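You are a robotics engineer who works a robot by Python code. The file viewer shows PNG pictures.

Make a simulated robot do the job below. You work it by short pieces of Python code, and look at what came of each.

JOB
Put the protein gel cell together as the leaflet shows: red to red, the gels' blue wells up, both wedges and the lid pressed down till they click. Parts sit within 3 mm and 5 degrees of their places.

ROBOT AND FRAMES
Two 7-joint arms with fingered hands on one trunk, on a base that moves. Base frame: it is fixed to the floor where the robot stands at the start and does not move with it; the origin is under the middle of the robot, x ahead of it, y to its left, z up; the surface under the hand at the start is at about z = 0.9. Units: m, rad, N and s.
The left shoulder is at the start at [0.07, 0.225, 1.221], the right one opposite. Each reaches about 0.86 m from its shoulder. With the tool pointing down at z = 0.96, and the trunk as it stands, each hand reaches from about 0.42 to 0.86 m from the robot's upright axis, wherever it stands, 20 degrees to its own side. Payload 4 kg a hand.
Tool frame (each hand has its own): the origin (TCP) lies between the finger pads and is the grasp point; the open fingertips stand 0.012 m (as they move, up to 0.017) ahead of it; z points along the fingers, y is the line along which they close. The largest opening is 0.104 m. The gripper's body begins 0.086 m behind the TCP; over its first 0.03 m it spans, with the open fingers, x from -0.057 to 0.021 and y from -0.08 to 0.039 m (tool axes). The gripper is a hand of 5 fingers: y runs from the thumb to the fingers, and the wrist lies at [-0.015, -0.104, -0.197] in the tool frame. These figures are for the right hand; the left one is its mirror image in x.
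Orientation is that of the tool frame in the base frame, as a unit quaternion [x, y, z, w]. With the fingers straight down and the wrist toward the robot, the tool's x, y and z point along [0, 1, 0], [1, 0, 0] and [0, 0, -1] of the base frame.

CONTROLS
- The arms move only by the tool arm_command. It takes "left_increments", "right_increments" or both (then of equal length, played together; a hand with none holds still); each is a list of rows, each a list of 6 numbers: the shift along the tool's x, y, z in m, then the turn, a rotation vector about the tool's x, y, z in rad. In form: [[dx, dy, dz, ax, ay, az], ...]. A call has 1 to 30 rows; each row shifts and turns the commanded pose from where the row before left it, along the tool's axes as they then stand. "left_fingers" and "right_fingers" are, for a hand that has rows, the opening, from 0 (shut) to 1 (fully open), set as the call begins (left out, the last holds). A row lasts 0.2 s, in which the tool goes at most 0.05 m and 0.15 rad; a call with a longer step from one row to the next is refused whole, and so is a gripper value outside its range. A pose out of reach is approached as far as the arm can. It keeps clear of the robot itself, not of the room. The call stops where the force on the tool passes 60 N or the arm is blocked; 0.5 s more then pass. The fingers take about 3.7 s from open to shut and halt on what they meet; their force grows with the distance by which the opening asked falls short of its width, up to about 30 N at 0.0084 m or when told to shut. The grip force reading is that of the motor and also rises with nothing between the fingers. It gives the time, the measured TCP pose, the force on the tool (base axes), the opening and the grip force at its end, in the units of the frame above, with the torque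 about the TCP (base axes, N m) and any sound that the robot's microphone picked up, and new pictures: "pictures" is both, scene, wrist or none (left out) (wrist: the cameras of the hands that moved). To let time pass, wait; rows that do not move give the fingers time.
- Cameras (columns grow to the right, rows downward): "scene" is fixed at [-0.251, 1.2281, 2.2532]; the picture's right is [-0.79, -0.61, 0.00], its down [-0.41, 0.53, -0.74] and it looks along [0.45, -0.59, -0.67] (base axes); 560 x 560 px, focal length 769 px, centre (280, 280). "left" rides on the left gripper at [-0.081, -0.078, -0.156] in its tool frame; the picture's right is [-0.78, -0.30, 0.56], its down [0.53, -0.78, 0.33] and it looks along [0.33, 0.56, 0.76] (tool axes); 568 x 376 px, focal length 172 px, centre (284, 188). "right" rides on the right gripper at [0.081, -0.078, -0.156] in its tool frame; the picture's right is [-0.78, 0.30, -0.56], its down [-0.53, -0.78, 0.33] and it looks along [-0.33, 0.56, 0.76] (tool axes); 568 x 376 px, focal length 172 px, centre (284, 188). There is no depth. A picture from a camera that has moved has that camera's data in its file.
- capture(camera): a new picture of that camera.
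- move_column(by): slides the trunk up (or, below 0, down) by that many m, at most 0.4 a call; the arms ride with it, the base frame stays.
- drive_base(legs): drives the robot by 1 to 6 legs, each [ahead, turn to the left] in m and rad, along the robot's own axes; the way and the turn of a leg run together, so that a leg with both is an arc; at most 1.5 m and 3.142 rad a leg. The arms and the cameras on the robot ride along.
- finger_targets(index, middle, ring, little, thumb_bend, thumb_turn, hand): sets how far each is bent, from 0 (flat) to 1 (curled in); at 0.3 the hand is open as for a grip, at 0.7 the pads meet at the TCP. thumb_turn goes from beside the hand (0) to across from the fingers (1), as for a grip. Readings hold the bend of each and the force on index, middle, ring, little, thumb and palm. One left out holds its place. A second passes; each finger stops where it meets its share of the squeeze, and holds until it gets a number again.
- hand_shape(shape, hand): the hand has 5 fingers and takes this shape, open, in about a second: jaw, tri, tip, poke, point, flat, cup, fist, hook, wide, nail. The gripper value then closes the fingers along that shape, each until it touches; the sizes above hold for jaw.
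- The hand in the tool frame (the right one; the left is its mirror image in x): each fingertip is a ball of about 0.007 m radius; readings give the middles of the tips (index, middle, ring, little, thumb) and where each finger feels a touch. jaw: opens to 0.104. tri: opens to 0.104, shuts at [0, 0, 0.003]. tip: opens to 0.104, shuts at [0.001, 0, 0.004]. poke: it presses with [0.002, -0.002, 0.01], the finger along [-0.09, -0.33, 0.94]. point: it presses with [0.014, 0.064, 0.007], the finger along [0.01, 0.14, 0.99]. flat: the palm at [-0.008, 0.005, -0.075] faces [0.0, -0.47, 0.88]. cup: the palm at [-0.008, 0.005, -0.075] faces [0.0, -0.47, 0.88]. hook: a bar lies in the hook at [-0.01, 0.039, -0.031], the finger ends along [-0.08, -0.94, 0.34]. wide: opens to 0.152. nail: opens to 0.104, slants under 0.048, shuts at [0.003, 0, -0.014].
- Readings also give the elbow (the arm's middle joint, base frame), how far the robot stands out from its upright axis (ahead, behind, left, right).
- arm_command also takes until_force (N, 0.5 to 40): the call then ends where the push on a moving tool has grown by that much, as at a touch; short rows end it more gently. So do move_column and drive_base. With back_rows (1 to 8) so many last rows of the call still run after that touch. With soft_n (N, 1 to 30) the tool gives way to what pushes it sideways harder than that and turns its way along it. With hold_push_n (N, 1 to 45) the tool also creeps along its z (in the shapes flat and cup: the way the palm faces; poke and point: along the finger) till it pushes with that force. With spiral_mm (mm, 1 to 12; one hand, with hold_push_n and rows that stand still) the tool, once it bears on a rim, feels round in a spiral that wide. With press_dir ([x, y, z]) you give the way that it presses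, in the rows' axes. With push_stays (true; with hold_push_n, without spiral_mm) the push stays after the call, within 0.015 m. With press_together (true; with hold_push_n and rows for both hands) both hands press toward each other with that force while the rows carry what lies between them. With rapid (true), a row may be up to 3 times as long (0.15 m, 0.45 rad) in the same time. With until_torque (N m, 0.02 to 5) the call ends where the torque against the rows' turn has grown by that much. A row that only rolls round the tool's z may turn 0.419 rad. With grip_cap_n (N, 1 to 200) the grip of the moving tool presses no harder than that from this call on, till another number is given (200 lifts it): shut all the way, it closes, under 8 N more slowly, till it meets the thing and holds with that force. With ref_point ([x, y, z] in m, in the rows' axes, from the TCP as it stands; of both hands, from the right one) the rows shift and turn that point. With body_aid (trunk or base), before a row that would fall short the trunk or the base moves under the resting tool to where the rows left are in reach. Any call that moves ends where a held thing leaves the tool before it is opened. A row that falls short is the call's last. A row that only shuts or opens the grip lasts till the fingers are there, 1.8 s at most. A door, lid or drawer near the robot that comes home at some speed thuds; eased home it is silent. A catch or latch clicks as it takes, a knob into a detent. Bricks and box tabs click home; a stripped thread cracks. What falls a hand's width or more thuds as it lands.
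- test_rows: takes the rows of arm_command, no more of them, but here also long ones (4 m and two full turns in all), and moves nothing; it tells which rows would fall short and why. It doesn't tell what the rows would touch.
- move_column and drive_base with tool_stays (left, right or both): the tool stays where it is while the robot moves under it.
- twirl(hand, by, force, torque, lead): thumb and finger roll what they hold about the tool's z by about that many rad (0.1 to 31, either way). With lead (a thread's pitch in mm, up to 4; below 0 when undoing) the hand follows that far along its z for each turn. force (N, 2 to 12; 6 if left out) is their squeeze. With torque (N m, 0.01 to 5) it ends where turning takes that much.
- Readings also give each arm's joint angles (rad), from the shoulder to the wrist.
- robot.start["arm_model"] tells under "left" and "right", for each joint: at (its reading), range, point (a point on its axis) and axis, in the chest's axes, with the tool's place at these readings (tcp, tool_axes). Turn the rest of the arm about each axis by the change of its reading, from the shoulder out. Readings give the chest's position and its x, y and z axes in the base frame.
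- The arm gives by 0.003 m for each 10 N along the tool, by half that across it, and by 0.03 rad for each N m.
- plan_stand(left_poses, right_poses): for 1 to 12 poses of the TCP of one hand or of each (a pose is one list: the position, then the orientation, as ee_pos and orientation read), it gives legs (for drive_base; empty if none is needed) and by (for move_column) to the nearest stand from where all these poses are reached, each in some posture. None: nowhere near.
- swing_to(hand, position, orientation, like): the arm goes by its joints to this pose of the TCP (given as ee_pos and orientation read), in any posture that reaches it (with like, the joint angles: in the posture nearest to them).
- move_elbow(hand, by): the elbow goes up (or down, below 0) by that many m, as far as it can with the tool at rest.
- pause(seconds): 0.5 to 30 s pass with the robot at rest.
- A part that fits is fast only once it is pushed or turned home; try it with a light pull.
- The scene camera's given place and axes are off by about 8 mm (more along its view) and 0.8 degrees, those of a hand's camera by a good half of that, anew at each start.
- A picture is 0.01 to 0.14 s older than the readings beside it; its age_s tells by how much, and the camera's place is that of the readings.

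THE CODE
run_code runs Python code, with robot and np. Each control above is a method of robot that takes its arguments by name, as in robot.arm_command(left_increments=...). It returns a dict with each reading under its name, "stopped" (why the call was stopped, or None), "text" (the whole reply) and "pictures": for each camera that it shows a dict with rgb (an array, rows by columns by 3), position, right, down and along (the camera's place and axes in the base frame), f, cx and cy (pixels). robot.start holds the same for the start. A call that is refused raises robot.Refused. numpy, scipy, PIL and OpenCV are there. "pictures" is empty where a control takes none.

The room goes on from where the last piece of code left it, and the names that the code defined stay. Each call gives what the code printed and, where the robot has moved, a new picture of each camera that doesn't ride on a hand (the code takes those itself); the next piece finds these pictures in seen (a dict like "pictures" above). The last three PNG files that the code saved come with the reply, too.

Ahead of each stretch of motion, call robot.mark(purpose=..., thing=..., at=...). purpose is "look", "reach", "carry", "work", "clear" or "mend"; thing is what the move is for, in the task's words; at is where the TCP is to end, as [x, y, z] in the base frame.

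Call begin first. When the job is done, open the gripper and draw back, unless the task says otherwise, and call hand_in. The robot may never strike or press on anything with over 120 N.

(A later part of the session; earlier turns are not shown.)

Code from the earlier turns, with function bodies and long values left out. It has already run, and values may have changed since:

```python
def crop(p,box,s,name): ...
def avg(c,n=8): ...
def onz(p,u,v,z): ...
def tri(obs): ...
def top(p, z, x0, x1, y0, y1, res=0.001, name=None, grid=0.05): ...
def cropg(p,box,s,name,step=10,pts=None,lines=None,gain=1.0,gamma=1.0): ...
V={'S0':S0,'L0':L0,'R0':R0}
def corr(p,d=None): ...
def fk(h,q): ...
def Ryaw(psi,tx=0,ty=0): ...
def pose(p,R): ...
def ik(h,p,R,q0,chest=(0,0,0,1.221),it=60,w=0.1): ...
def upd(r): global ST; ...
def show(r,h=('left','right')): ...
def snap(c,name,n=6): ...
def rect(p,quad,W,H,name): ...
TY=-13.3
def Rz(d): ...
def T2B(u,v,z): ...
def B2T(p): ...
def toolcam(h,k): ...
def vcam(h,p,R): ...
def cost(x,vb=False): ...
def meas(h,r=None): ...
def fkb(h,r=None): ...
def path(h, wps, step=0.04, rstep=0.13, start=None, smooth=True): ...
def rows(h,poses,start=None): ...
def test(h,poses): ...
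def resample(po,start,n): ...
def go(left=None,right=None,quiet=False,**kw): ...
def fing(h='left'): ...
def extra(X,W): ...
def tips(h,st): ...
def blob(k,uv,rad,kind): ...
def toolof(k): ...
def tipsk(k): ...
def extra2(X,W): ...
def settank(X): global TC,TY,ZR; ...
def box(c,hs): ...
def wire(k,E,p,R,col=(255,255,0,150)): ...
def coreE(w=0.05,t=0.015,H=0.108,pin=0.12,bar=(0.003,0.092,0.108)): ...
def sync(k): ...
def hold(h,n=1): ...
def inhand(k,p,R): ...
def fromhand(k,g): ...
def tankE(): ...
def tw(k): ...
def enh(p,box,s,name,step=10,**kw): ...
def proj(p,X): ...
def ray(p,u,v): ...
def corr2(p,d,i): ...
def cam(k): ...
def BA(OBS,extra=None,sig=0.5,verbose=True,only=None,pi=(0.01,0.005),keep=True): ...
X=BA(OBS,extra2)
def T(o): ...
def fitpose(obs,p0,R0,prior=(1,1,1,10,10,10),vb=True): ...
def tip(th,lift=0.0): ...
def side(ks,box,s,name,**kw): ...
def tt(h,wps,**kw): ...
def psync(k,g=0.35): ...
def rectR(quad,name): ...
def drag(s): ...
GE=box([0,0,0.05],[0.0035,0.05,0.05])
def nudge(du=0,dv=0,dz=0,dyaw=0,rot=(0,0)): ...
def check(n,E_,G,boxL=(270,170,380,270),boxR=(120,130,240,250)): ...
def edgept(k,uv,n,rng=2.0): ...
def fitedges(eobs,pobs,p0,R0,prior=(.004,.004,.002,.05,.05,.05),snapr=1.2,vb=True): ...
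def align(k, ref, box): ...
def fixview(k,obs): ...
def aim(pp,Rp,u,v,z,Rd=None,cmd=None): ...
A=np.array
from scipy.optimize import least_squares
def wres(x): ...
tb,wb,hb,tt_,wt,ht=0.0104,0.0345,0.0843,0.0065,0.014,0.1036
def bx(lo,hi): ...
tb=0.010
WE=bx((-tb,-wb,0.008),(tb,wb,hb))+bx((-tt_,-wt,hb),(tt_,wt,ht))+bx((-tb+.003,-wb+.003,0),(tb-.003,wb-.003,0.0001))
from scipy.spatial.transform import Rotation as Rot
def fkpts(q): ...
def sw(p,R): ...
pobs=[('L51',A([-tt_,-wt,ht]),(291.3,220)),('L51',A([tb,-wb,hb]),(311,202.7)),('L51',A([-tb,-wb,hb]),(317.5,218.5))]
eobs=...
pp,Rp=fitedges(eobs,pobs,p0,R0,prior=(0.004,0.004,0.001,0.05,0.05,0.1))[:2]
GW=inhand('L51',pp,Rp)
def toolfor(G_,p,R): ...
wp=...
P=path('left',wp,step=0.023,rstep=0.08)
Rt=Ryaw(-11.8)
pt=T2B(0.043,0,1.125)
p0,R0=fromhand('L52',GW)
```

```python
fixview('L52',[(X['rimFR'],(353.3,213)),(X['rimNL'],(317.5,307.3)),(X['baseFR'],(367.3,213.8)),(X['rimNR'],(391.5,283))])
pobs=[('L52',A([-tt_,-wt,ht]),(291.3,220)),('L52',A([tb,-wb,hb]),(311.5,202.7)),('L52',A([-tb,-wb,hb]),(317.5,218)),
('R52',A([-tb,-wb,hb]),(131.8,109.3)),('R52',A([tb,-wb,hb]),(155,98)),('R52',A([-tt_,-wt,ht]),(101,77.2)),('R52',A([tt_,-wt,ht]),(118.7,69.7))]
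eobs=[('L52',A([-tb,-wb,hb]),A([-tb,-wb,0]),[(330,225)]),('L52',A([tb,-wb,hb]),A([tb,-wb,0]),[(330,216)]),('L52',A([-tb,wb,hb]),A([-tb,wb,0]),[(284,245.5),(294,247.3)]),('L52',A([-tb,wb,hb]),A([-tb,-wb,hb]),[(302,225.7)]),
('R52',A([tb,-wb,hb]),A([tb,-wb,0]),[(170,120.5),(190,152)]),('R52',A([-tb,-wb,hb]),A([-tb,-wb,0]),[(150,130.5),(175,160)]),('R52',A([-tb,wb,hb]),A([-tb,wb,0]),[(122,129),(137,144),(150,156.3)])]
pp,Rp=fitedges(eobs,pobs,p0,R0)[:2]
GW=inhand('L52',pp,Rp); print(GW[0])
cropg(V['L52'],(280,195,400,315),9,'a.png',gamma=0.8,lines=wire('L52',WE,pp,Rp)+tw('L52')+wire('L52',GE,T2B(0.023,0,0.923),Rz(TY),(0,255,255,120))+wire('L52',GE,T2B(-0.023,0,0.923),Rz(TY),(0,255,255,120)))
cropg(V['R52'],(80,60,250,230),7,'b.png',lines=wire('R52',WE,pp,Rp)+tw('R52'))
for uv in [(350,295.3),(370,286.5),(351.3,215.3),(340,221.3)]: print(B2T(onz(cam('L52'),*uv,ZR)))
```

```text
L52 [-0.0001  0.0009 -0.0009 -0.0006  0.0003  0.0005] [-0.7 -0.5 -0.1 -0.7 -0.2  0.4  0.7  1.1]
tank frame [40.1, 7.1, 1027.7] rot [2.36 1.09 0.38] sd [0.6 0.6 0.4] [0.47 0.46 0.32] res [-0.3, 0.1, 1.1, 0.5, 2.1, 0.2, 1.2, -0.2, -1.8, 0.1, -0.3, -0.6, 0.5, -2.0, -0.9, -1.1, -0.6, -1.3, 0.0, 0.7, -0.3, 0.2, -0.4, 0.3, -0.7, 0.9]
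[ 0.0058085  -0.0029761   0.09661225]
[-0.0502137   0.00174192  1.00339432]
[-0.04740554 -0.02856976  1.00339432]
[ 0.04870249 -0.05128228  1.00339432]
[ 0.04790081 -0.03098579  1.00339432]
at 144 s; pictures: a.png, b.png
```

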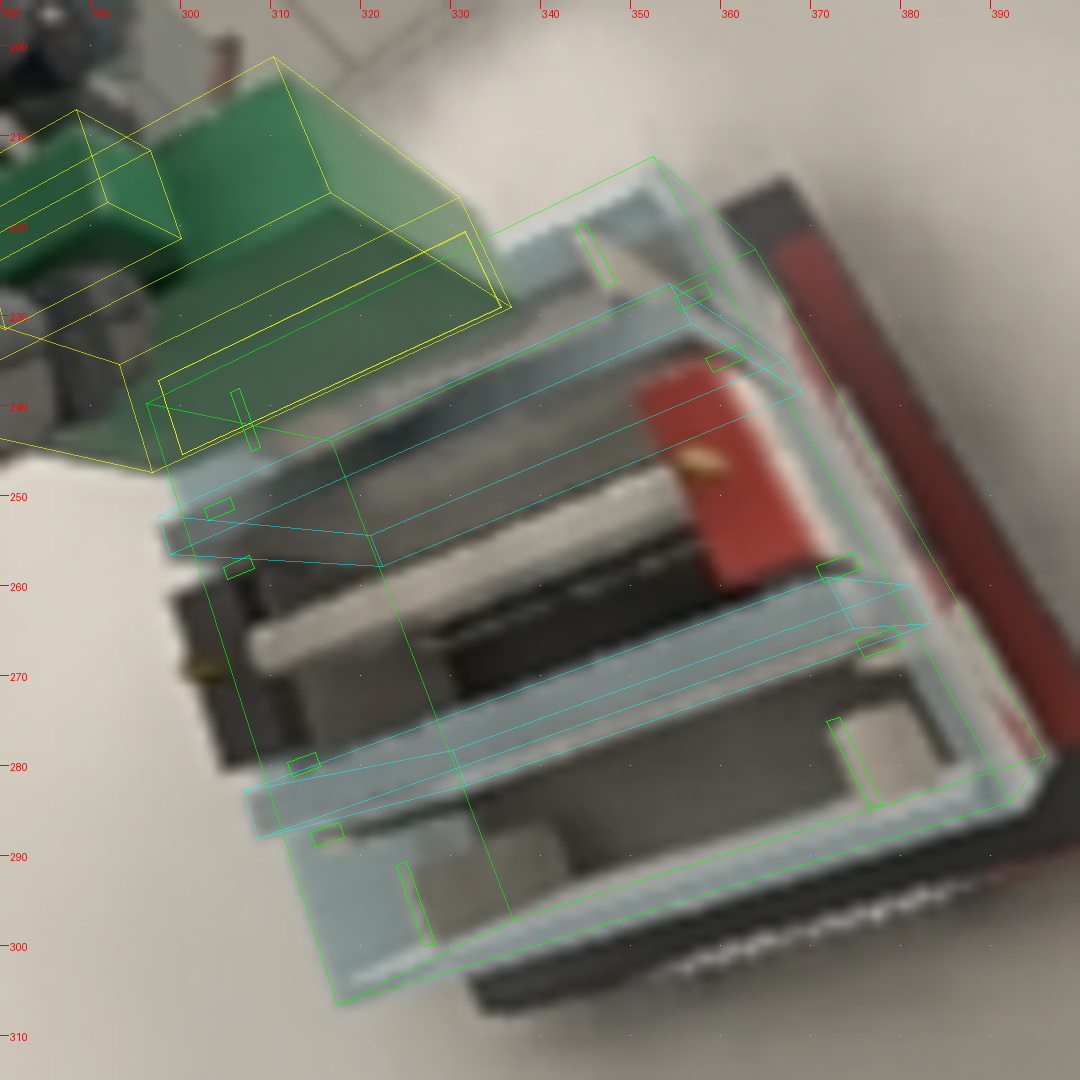

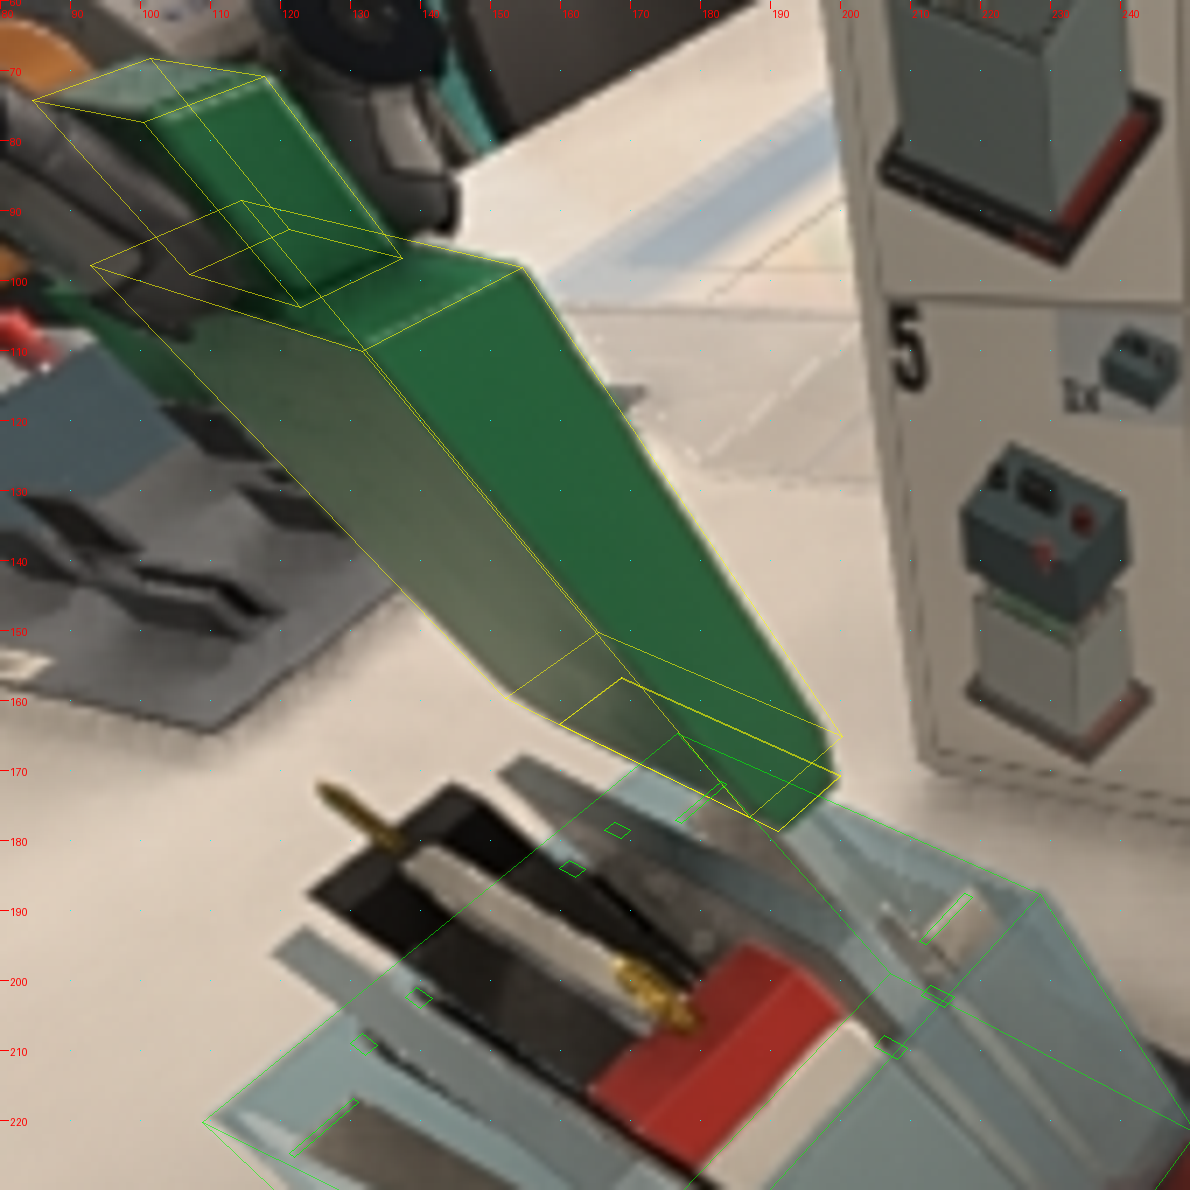

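```python
def M(d,spec):
    part,sx,sy,top=spec
    tb_,wb_,hb_,t2,w2,h2=d
    if part=='b': return A([sx*tb_,sy*wb_,hb_ if top else 0])
    return A([sx*t2,sy*w2,h2 if top else hb_])
def wfit(po,eo,p0,R0,d0,dprior=(0.0005,0.001,0.001,0.0005,0.001,0.001),prior=(0.004,0.004,0.002,0.03,0.03,0.05)):
    C={k:cam(k) for k in set([o[0] for o in po+eo])}
    def res(x):
        p=p0+x[:3]; R=Rot.from_rotvec(x[3:6]).as_matrix()@R0; d=A(d0)+x[6:]
        o=[]
        for k,sp,uv in po: o+=list(A(proj(C[k],p+R@M(d,sp)))[:2]-A(uv))
        for k,s1,s2,uvs in eo:
            a=A(proj(C[k],p+R@M(d,s1)))[:2]; b=A(proj(C[k],p+R@M(d,s2)))[:2]; n=A([-(b-a)[1],(b-a)[0]]); n/=np.linalg.norm(n)
            o+=[n@(A(uv)-a) for uv in uvs]
        return np.r_[A(o)/0.5,x[:6]/A(prior),x[6:]/A(dprior)]
    s=least_squares(res,np.zeros(12),x_scale=np.r_[prior,dprior]); x=s.x
    p=p0+x[:3]; R=Rot.from_rotvec(x[3:6]).as_matrix()@R0; d=A(d0)+x[6:]
    sd=np.sqrt(np.diag(np.linalg.inv(s.jac.T@s.jac)))
    print('tank',np.round(B2T(p)*1000,1),'rot',np.round(np.degrees(Rot.from_matrix(Rz(-TY)@R).as_rotvec()),2),'dims',np.round(d*1000,1),'sd',np.round(sd[:3]*1000,1),'res',np.round(s.fun[:-12]*0.5,1))
    return p,R,d
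po=[('L52',('t',-1,-1,1),(291.3,220)),('L52',('b',1,-1,1),(311.5,202.7)),('L52',('b',-1,-1,1),(317.5,218)),
('R52',('b',-1,-1,1),(131.8,109.3)),('R52',('b',1,-1,1),(155,98)),('R52',('t',-1,-1,1),(101,77.2)),('R52',('t',1,-1,1),(118.7,69.7)),('R52',('t',-1,-1,0),(121.5,103.3)),('R52',('t',1,-1,0),(137.3,95.5))]
eo=[('L52',('b',-1,-1,1),('b',-1,-1,0),[(330,225)]),('L52',('b',1,-1,1),('b',1,-1,0),[(330,216)]),('L52',('b',-1,1,1),('b',-1,1,0),[(284,245.5),(294,247.3)]),('L52',('b',-1,1,1),('b',-1,-1,1),[(302,225.7)]),
('R52',('b',1,-1,1),('b',1,-1,0),[(170,120.5),(190,152)]),('R52',('b',-1,-1,1),('b',-1,-1,0),[(150,130.5),(175,160)]),('R52',('b',-1,1,1),('b',-1,1,0),[(122,129),(137,144),(150,156.3)])]
d0=[tb,wb,hb,tt_,wt,ht]
pp,Rp,dW=wfit(po,eo,p0,R0,d0)
_=wfit([o for o in po if o[0]=='R52'],[o for o in eo if o[0]=='R52'],p0,R0,d0)
_=wfit([o for o in po if o[0]=='L52'],[o for o in eo if o[0]=='L52'],p0,R0,d0)
```

```text
tank [  40.4    8.3 1027.9] rot [2.63 0.98 0.06] dims [  9.9  35.6  84.4   7.   13.9 103.3] sd [0.6 0.7 0.7] res [ 0.2 -1.7 -0.8 -1.5 -0.6 -1.9  0.1  0.6 -0.5  0.2 -1.4  0.7 -0.6  1.1
  0.1  0.4 -0.   0.6  0.3 -0.1  0.4 -0.   1.9 -0.2  1.1 -0.8 -1.2  0.6
  0.2 -0.7]
tank [  39.1    4.4 1028.9] rot [2.97 1.24 0.49] dims [  9.5  34.6  84.8   6.7  14.  103.2] sd [1.7 2.9 1. ] res [ 0.6 -0.2 -0.5 -0.3 -0.7 -0.  -0.1  0.6  0.6 -0.3  0.2  0.1 -0.1  0.9
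 -0.1 -0.9  0.7  0.1 -0.8]
tank [  37.5    4.5 1028.6] rot [ 0.89  1.17 -0.46] dims [  9.8  34.7  84.2   6.6  13.5 103.7] sd [1.8 1.3 1.9] res [ 0.1 -0.1 -0.1  0.1 -0.   0.  -0.1  0.3  0.  -0.1 -0. ]
at 144 s; pictures: none, as the robot has not moved
```

```python
tb=0.0098
WE=bx((-tb,-wb,0.008),(tb,wb,hb))+bx((-tt_,-wt,hb),(tt_,wt,ht))+bx((-tb+.003,-wb+.003,0),(tb-.003,wb-.003,0.0001))
def TP(u,v,z,rot): return T2B(u/1000,v/1000,z/1000), Rz(TY)@Rot.from_rotvec(np.radians(rot)).as_matrix()
pp,Rp=TP(38.7,4.7,1028.5,(1.8,1.1,0))
GW=inhand('L52',pp,Rp)
t1=aim(pp,Rp,0.0385,0.0005,1.0255); t2=aim(pp,Rp,0.038,0,1.006)
r=go(left=path('left',[t1,t2],step=0.005,rstep=0.02),until_force=3)
snap('left','L53'); snap('right','R53'); align('R53','R3',(215,245,255,305))
p0,R0=T2B(0.038,0,1.006),Rz(TY); print(B2T(fromhand('L53',GW)[0]))
cropg(V['L53'],(280,195,410,325),9,'a.png',gamma=0.8,lines=wire('L53',WE,p0,R0)+tw('L53'))
cropg(V['R53'],(100,80,250,230),8,'b.png',lines=wire('R53',WE,p0,R0)+tw('R53'))
fing()
```

```text
left meas-cmd mm [ 1.7  1.  -0.4] fk [-0.2  0.6 -1.1] rot mrad [ 2.4 -2.5  3.4] 
t 145.2 stopped None base [0.0583, -0.0105, -0.34] chest [0.0577, -0.0099, 1.3299]
left [0.5101, -0.1298, 1.1023] yaw -11.59 z [ 0.014 -0.033 -0.999] F [-0.2, -0.5, 0.1] M [0.01, -0.01, 0.0] w 0.005 14.2 q [1.478, 0.463, -1.595, 2.154, 0.813, -1.7, 1.801] el [0.5298, 0.1997, 1.304]
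  >> left joints allow a turn about the tool's z of: [4.538, -1.222]
shift [0.03 0.25] 0.989
[3.96910053e-02 8.39701413e-04 1.00603228e+00]
left_shape tri
left_bend [0.69, 0.68, 1.0, 1.0, 0.65, 1.0]
left_finger forces [8.6, 5.3, 0.0, 0.0, 13.8, 0.0]
left_fingertips [[-0.01, 0.0068, 0.004], [0.0083, 0.0089, 0.0042], [0.0254, -0.0036, -0.065], [0.037, -0.005, -0.0695], [0.0004, -0.0164, 0.0027]]
left_touch [[-0.0096, 0.002, 0.0037], [0.0071, 0.0051, 0.0085], None, None, [0.0001, -0.0111, 0.0027]]
at 145 s; pictures: scene, a.png, b.png
```

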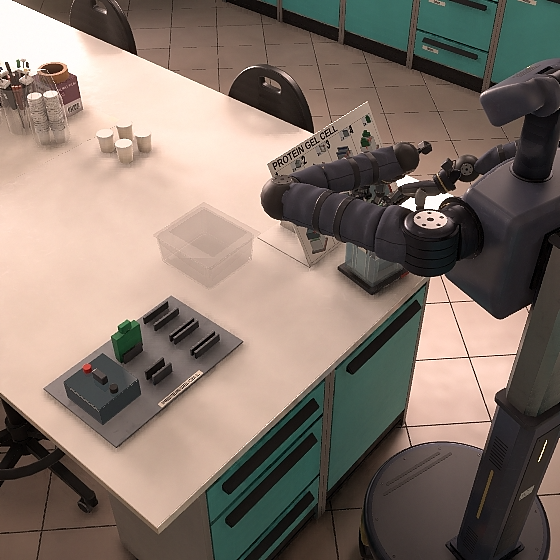

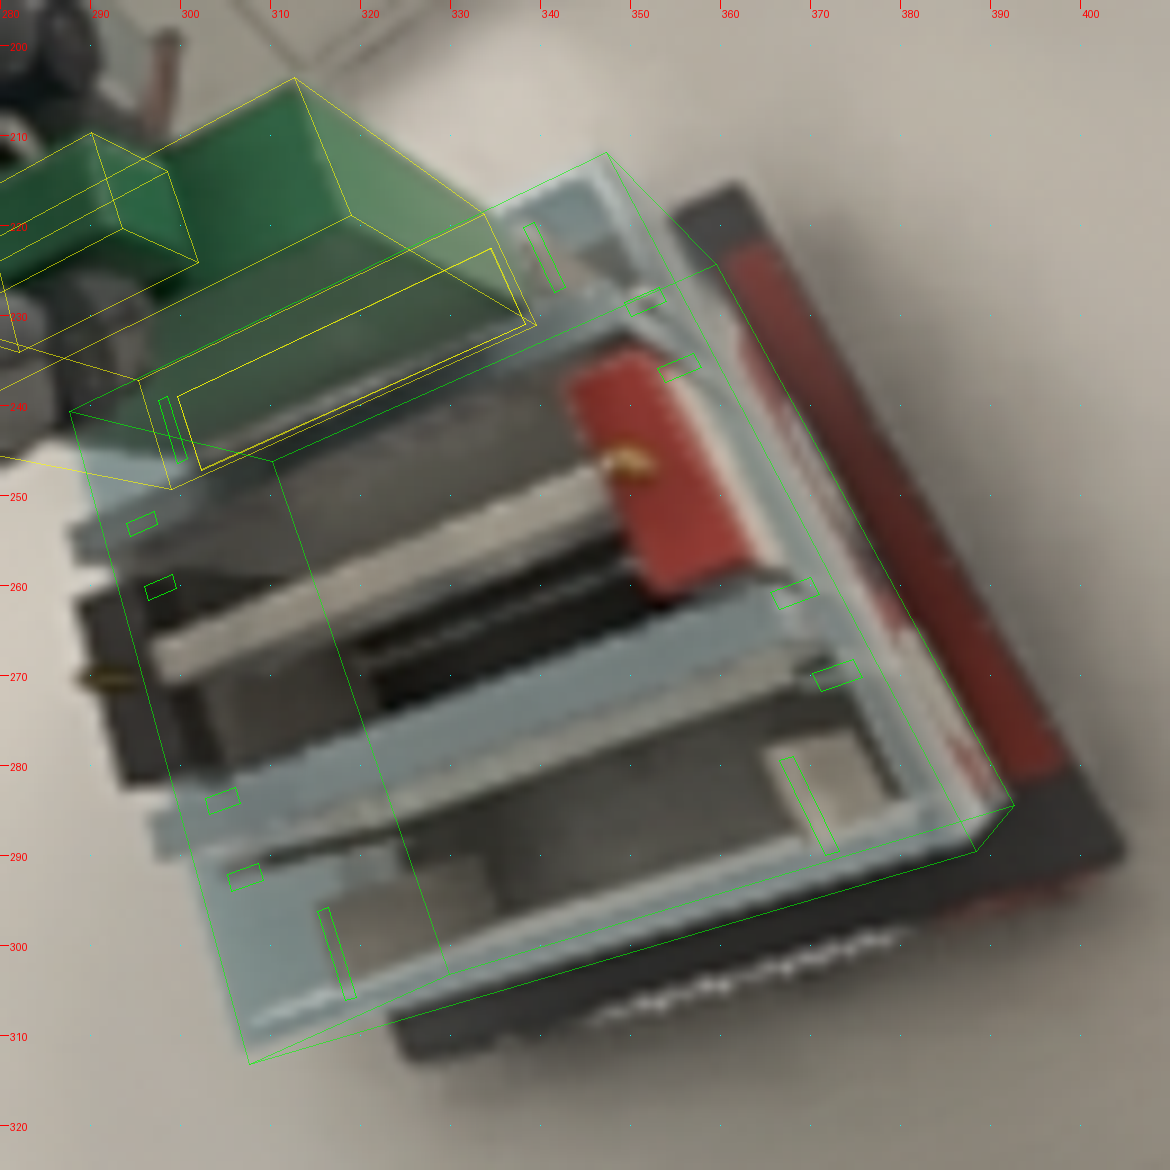

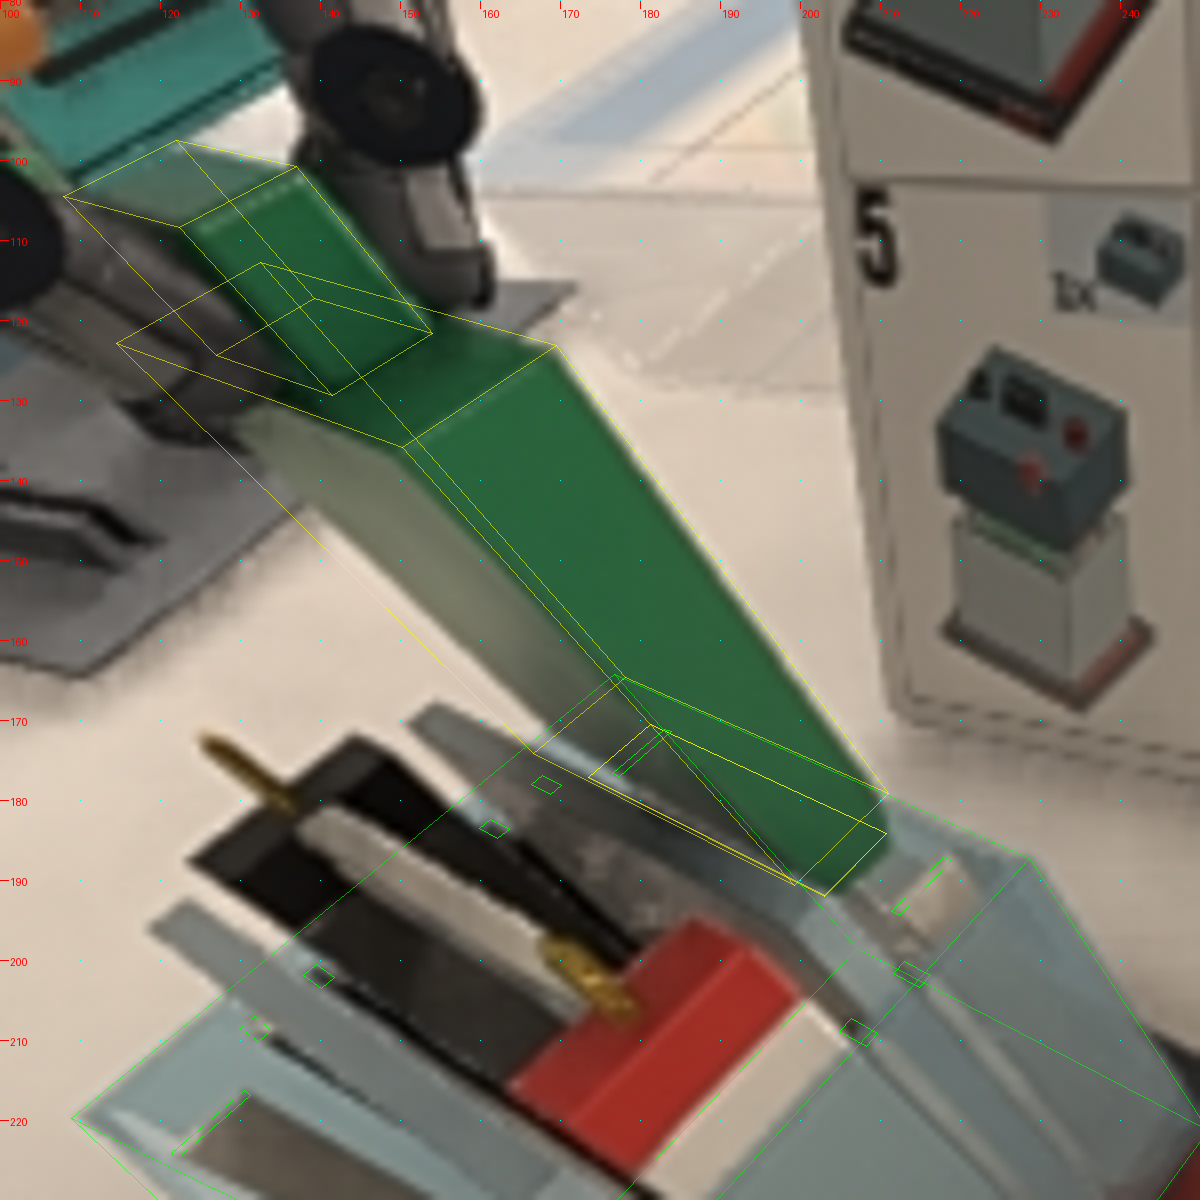

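```python
fixview('L53',[(X['rimFR'],(346.5,212)),(X['rimNL'],(307.3,312.3)),(X['baseFR'],(362.3,214.7))])
d0=[tb,wb,0.0845,0.0066,wt,0.1034]
po=[('L53',('b',1,-1,1),(312.5,204.7)),('L53',('b',-1,-1,1),(318,220.3)),
('R53',('b',-1,-1,1),(151,136.5)),('R53',('b',1,-1,1),(170,124)),('R53',('t',-1,-1,1),(123.7,109.3)),('R53',('t',1,-1,1),(138.3,101.3))]
eo=[('L53',('b',-1,1,1),('b',-1,1,0),[(286,244.3),(295,245.7)]),('L53',('b',1,-1,1),('b',1,-1,0),[(330,217)]),
('R53',('b',1,-1,1),('b',1,-1,0),[(190,151.3),(205,171.3)]),('R53',('b',-1,-1,1),('b',-1,-1,0),[(170,158),(190,180)]),('R53',('b',-1,1,1),('b',-1,1,0),[(140,145),(160,163.3)])]
pp,Rp,_=wfit(po,eo,p0,R0,d0,dprior=[0.0003]*6)
_=wfit([o for o in po if o[0][0]=='R'],[o for o in eo if o[0][0]=='R'],p0,R0,d0,dprior=[0.0003]*6)
_=wfit([o for o in po if o[0][0]=='L'],[o for o in eo if o[0][0]=='L'],p0,R0,d0,dprior=[0.0003]*6)
```

```text
L53 [ 0.0006  0.0004 -0.0006 -0.0005  0.0006  0.0002] [ 0.2 -0.3 -0.2  0.1  0.2  0.5]
tank [  40.4    1.4 1005.3] rot [ 0.61 -0.77 -2.54] dims [  9.7  34.3  84.3   6.6  14.  103.5] sd [0.7 0.9 0.5] res [-0.3 -0.8 -0.2 -1.1 -0.5  0.5 -0.4  0.4 -0.1  0.1  0.   0.3 -0.3 -0.7
  0.3  0.   0.2 -0.1  0.   0.8 -0.2]
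tank [3.9800e+01 7.0000e-01 1.0057e+03] rot [ 0.71 -0.54 -2.15] dims [  9.6  34.5  84.5   6.6  14.  103.4] sd [1.5 2.7 0.9] res [-0.3  0.1 -0.2  0.1 -0.  -0.1  0.2  0.   0.2  0.2  0.1  0.1  0.4 -0.7]
tank [  40.3    1.1 1005.5] rot [ 0.35 -0.99 -3.96] dims [  9.7  34.4  84.5   6.6  14.  103.4] sd [1.7 1.1 1.9] res [ 0.1 -0.1 -0.1  0.  -0.  -0.3  0.2]
at 145 s; pictures: none, as the robot has not moved
```

```python
pp,Rp=TP(40.1,1.1,1005.5,(0.5,-0.6,-2.5))
GW=inhand('L53',pp,Rp)
t1=aim(pp,Rp,0.0379,0,1.005); t2=aim(pp,Rp,0.0379,0,0.985)
r=go(left=[t1,t1]+path('left',[t2],step=0.004,start=t1),until_force=3)
snap('left','L54'); snap('right','R54'); align('R54','R3',(215,245,255,305))
p0,R0=T2B(0.038,0,0.985),Rz(TY); print(B2T(fromhand('L54',GW)[0]))
cropg(V['L54'],(270,195,400,325),9,'a.png',gamma=0.8,lines=wire('L54',WE,p0,R0)+tw('L54'))
cropg(V['R54'],(100,90,250,240),8,'b.png',lines=wire('R54',WE,p0,R0)+tw('R54'))
fing()
```

```text
left meas-cmd mm [ 0.9 -0.9 12.9] fk [-0.2 -0.6 11.7] rot mrad [-0.4 -0.4 -5.1] RESET
t 146.9 stopped stopped in row 6 (left hand): the force on the tool changed by as much as was asked; the commanded pose now lies on the row's line, as far along as the tool got base [0.0583, -0.0105, -0.34] chest [0.0577, -0.0102, 1.3298]
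left [0.5082, -0.1316, 1.0951] yaw -9.57 z [ 0.001 -0.041 -0.999] F [-0.3, 0.1, 0.6] M [-0.02, -0.01, -0.02] w 0.0047 14.4 q [1.454, 0.454, -1.595, 2.145, 0.799, -1.714, 1.838] el [0.5295, 0.1931, 1.2905]
  >> left joints allow a turn about the tool's z of: [4.538, -1.222]
  >> stopped in row 6 (left hand): the force on the tool changed by as much as was asked; the commanded pose now lies on the row's line, as far along as the tool got
shift [-0.    0.11] 0.995
[ 0.03746823 -0.00226254  0.99728128]
left_shape tri
left_bend [0.69, 0.68, 1.0, 1.0, 0.65, 1.0]
left_finger forces [9.5, 4.9, 0.0, 0.0, 14.3, 0.1]
left_fingertips [[-0.01, 0.0068, 0.004], [0.0083, 0.0089, 0.0042], [0.0254, -0.0036, -0.065], [0.037, -0.005, -0.0695], [0.0004, -0.0164, 0.0027]]
left_touch [[-0.0104, 0.0021, 0.0044], [0.0064, 0.0052, 0.0082], None, None, [-0.0017, -0.0111, 0.0038]]
at 147 s; pictures: scene, a.png, b.png
```

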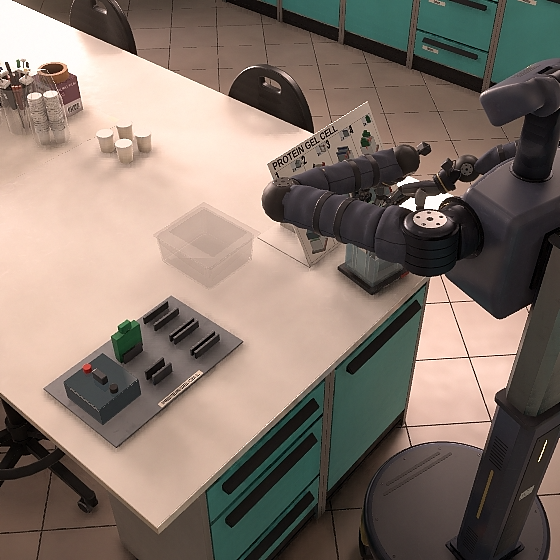

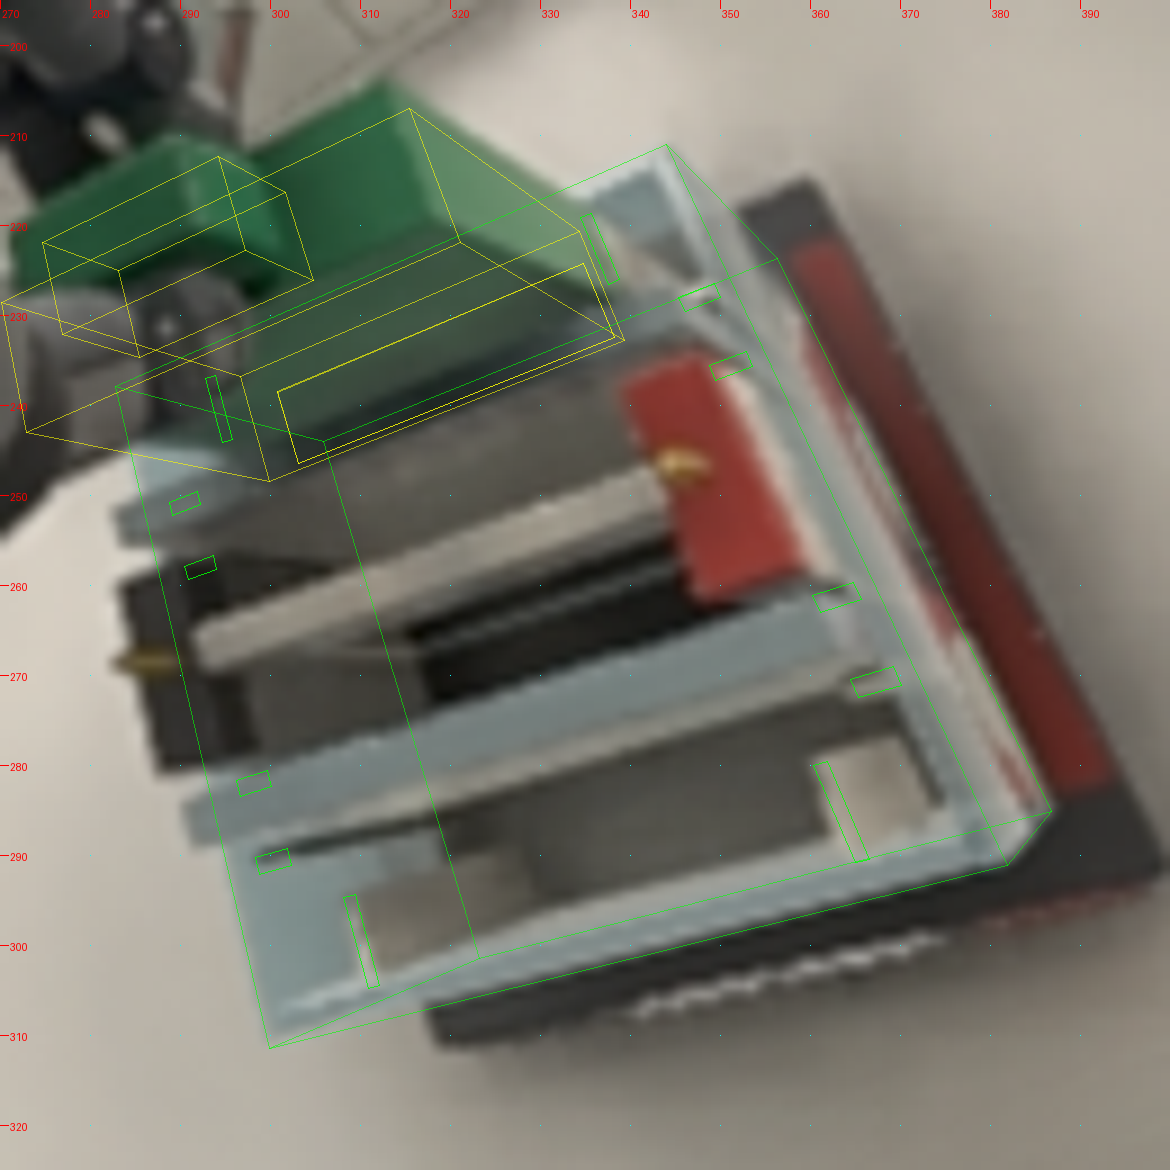

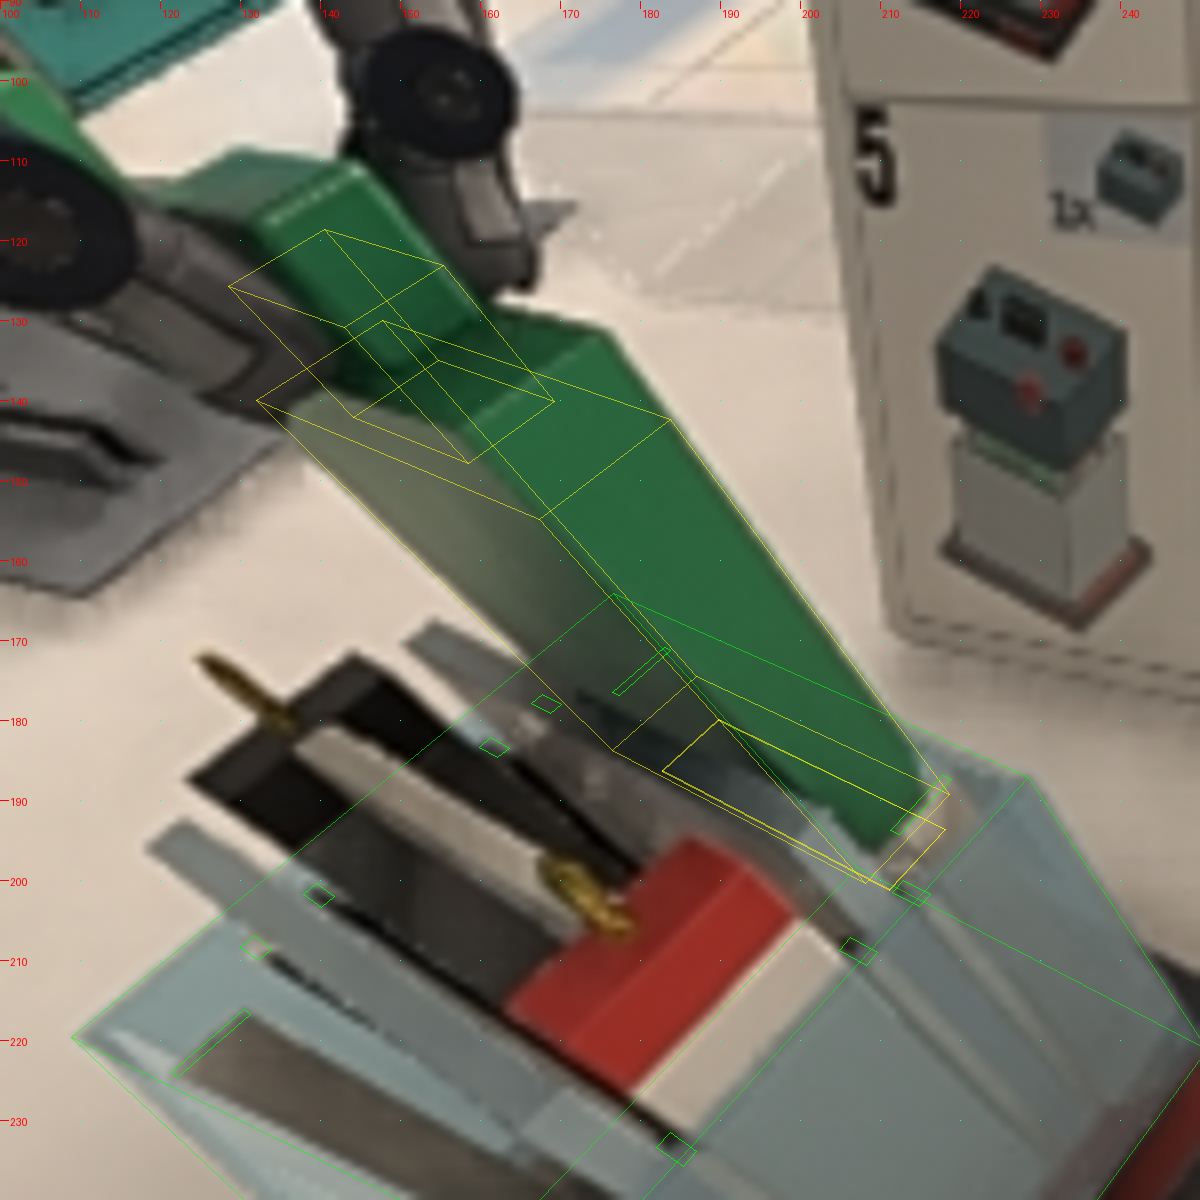

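```python
fixview('L54',[(X['rimFR'],(344,211)),(X['rimNL'],(299.7,310.7)),(X['baseFR'],(360,214.3))])
p0,R0=fromhand('L54',GW)
po=[('L54',('b',1,-1,1),(313,203.3)),('L54',('b',-1,-1,1),(319,219)),
('R54',('b',-1,-1,1),(158.2,143.5)),('R54',('b',1,-1,1),(176,131.3)),('R54',('t',-1,-1,1),(132,118.3)),('R54',('t',1,-1,1),(145.3,110.2))]
eo=[('L54',('b',-1,1,1),('b',-1,1,0),[(286,244.3),(294,245.5)]),('L54',('b',1,-1,1),('b',1,-1,0),[(330,215)]),
('R54',('b',1,-1,1),('b',1,-1,0),[(195,157.7),(208,175.5)]),('R54',('b',-1,-1,1),('b',-1,-1,0),[(175,161.7),(195,183.3)]),('R54',('b',-1,1,1),('b',-1,1,0),[(140,147.3),(160,166.7)])]
pp,Rp,_=wfit(po,eo,p0,R0,d0,dprior=[0.0003]*6)
cropg(V['L54'],(320,205,360,245),24,'a.png',gamma=0.8)
cropg(V['R54'],(190,170,235,210),24,'b.png')
cropg(V['R54'],(190,170,235,210),24,'c.png',lines=wire('R54',WE,pp,Rp)+tw('R54'))
```

```text
L54 [ 0.0002  0.0004 -0.0002 -0.0004  0.0001  0.    ] [-0.1 -0.2  0.1  0.1  0.1  0.3]
tank [ 37.9  -3.3 998. ] rot [-0.49 -0.25 -0.03] dims [  9.4  34.5  84.5   6.5  14.  103.4] sd [0.7 0.9 0.5] res [-0.  -0.3 -0.4 -1.   0.1  0.3 -0.3  0.1 -0.3  0.1  0.   0.3  0.2 -0.2
 -0.2  0.4  0.7 -0.4 -0.8  0.1 -0. ]
at 147 s; pictures: a.png, b.png, c.png
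```

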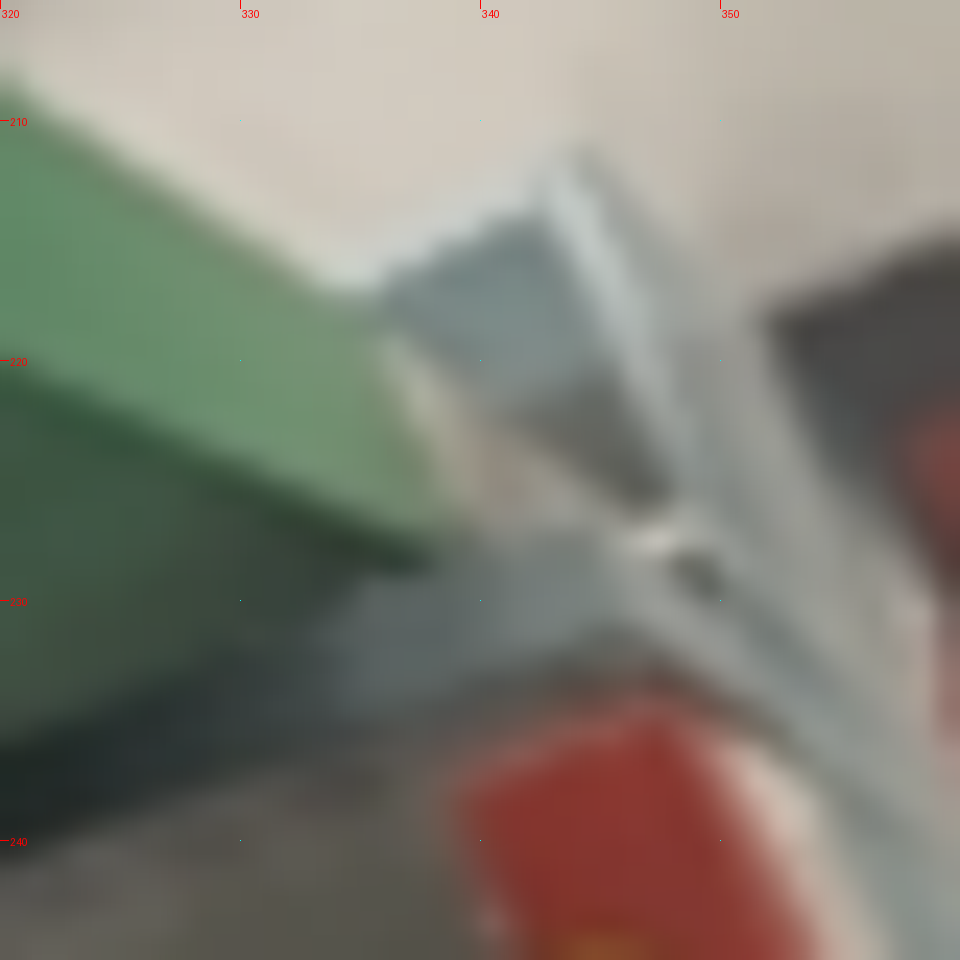

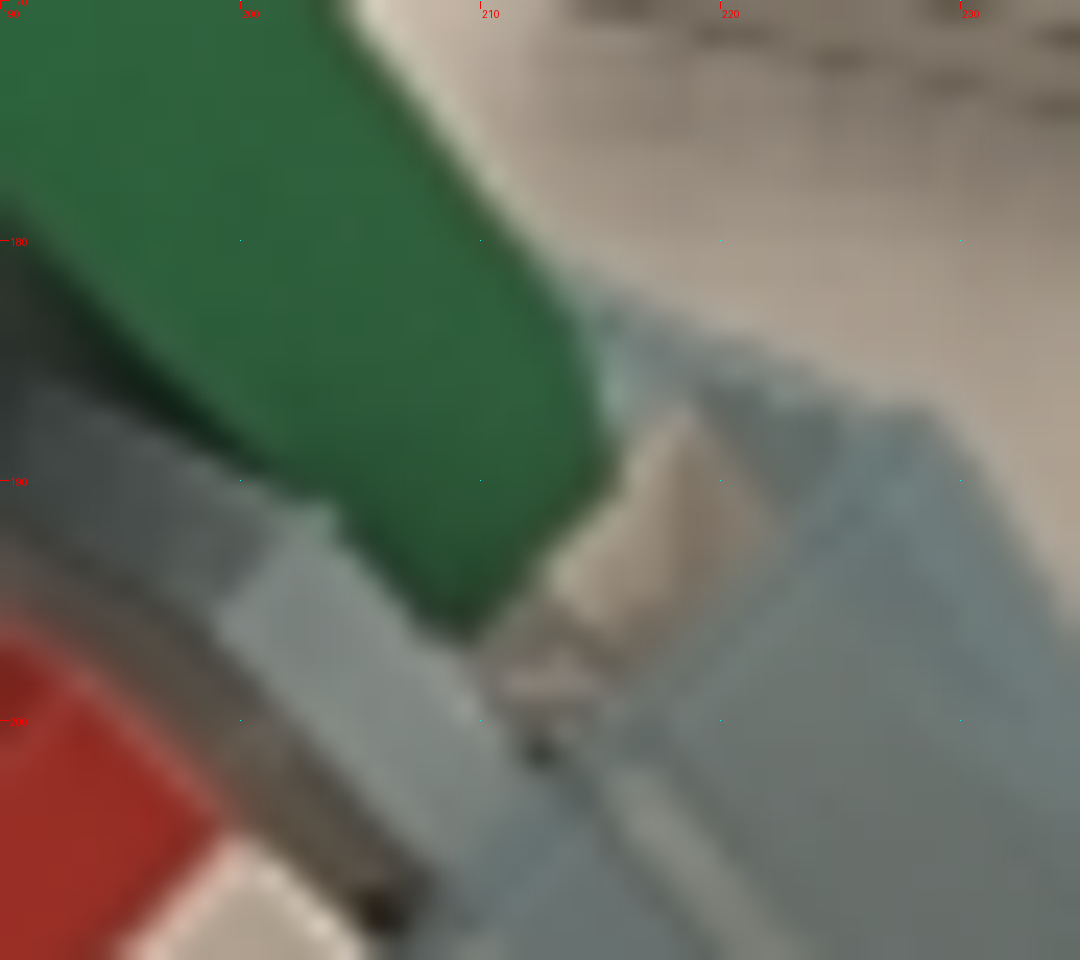

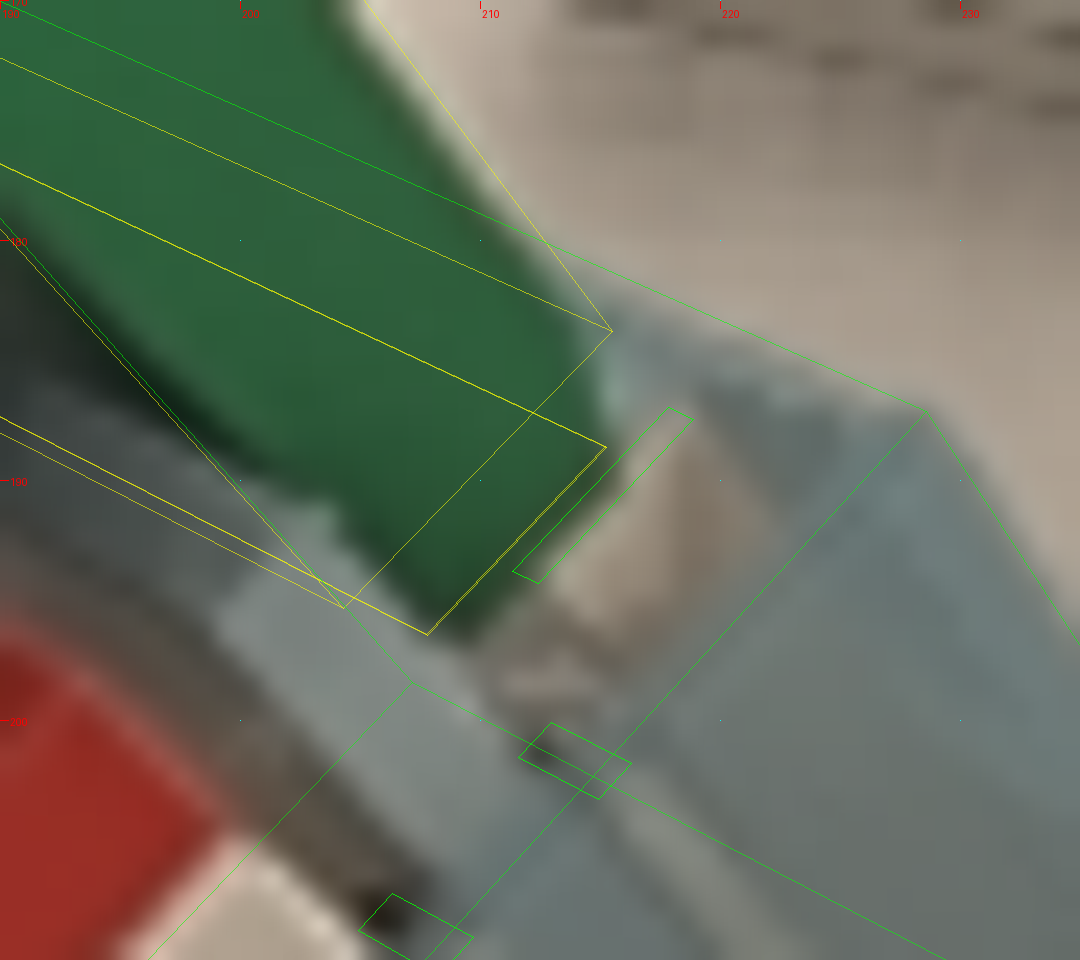

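```python
GW=inhand('L54',pp,Rp)
r=go(left=[nudge(0,1.5,1.0),nudge(0,3.0,1.0)])
snap('left','L55'); snap('right','R55'); align('R55','R3',(215,245,255,305))
p0,R0=T2B(0.038,0,0.999),Rz(TY); print(B2T(fromhand('L55',GW)[0]))
cropg(V['L55'],(270,195,400,325),9,'a.png',gamma=0.8,lines=wire('L55',WE,p0,R0)+tw('L55'))
cropg(V['R55'],(100,90,250,240),8,'b.png',lines=wire('R55',WE,p0,R0)+tw('R55'))
```

```text
left meas-cmd mm [-1.3 -0.  -0.4] fk [-2.3  1.3 -1.4] rot mrad [-3.  -2.5  1.6] 
t 147.6 stopped None base [0.0583, -0.0105, -0.34] chest [0.0575, -0.0097, 1.3299]
left [0.5076, -0.1287, 1.0957] yaw -9.48 z [ 0.003 -0.044 -0.999] F [-0.1, 0.1, 0.0] M [-0.02, 0.02, -0.01] w 0.0047 14.1 q [1.454, 0.464, -1.593, 2.155, 0.801, -1.716, 1.836] el [0.529, 0.1976, 1.2965]
  >> left joints allow a turn about the tool's z of: [4.538, -1.222]
shift [0.06 0.29] 0.984
[3.75145670e-02 3.08713509e-06 9.98986225e-01]
at 148 s; pictures: scene, a.png, b.png
```

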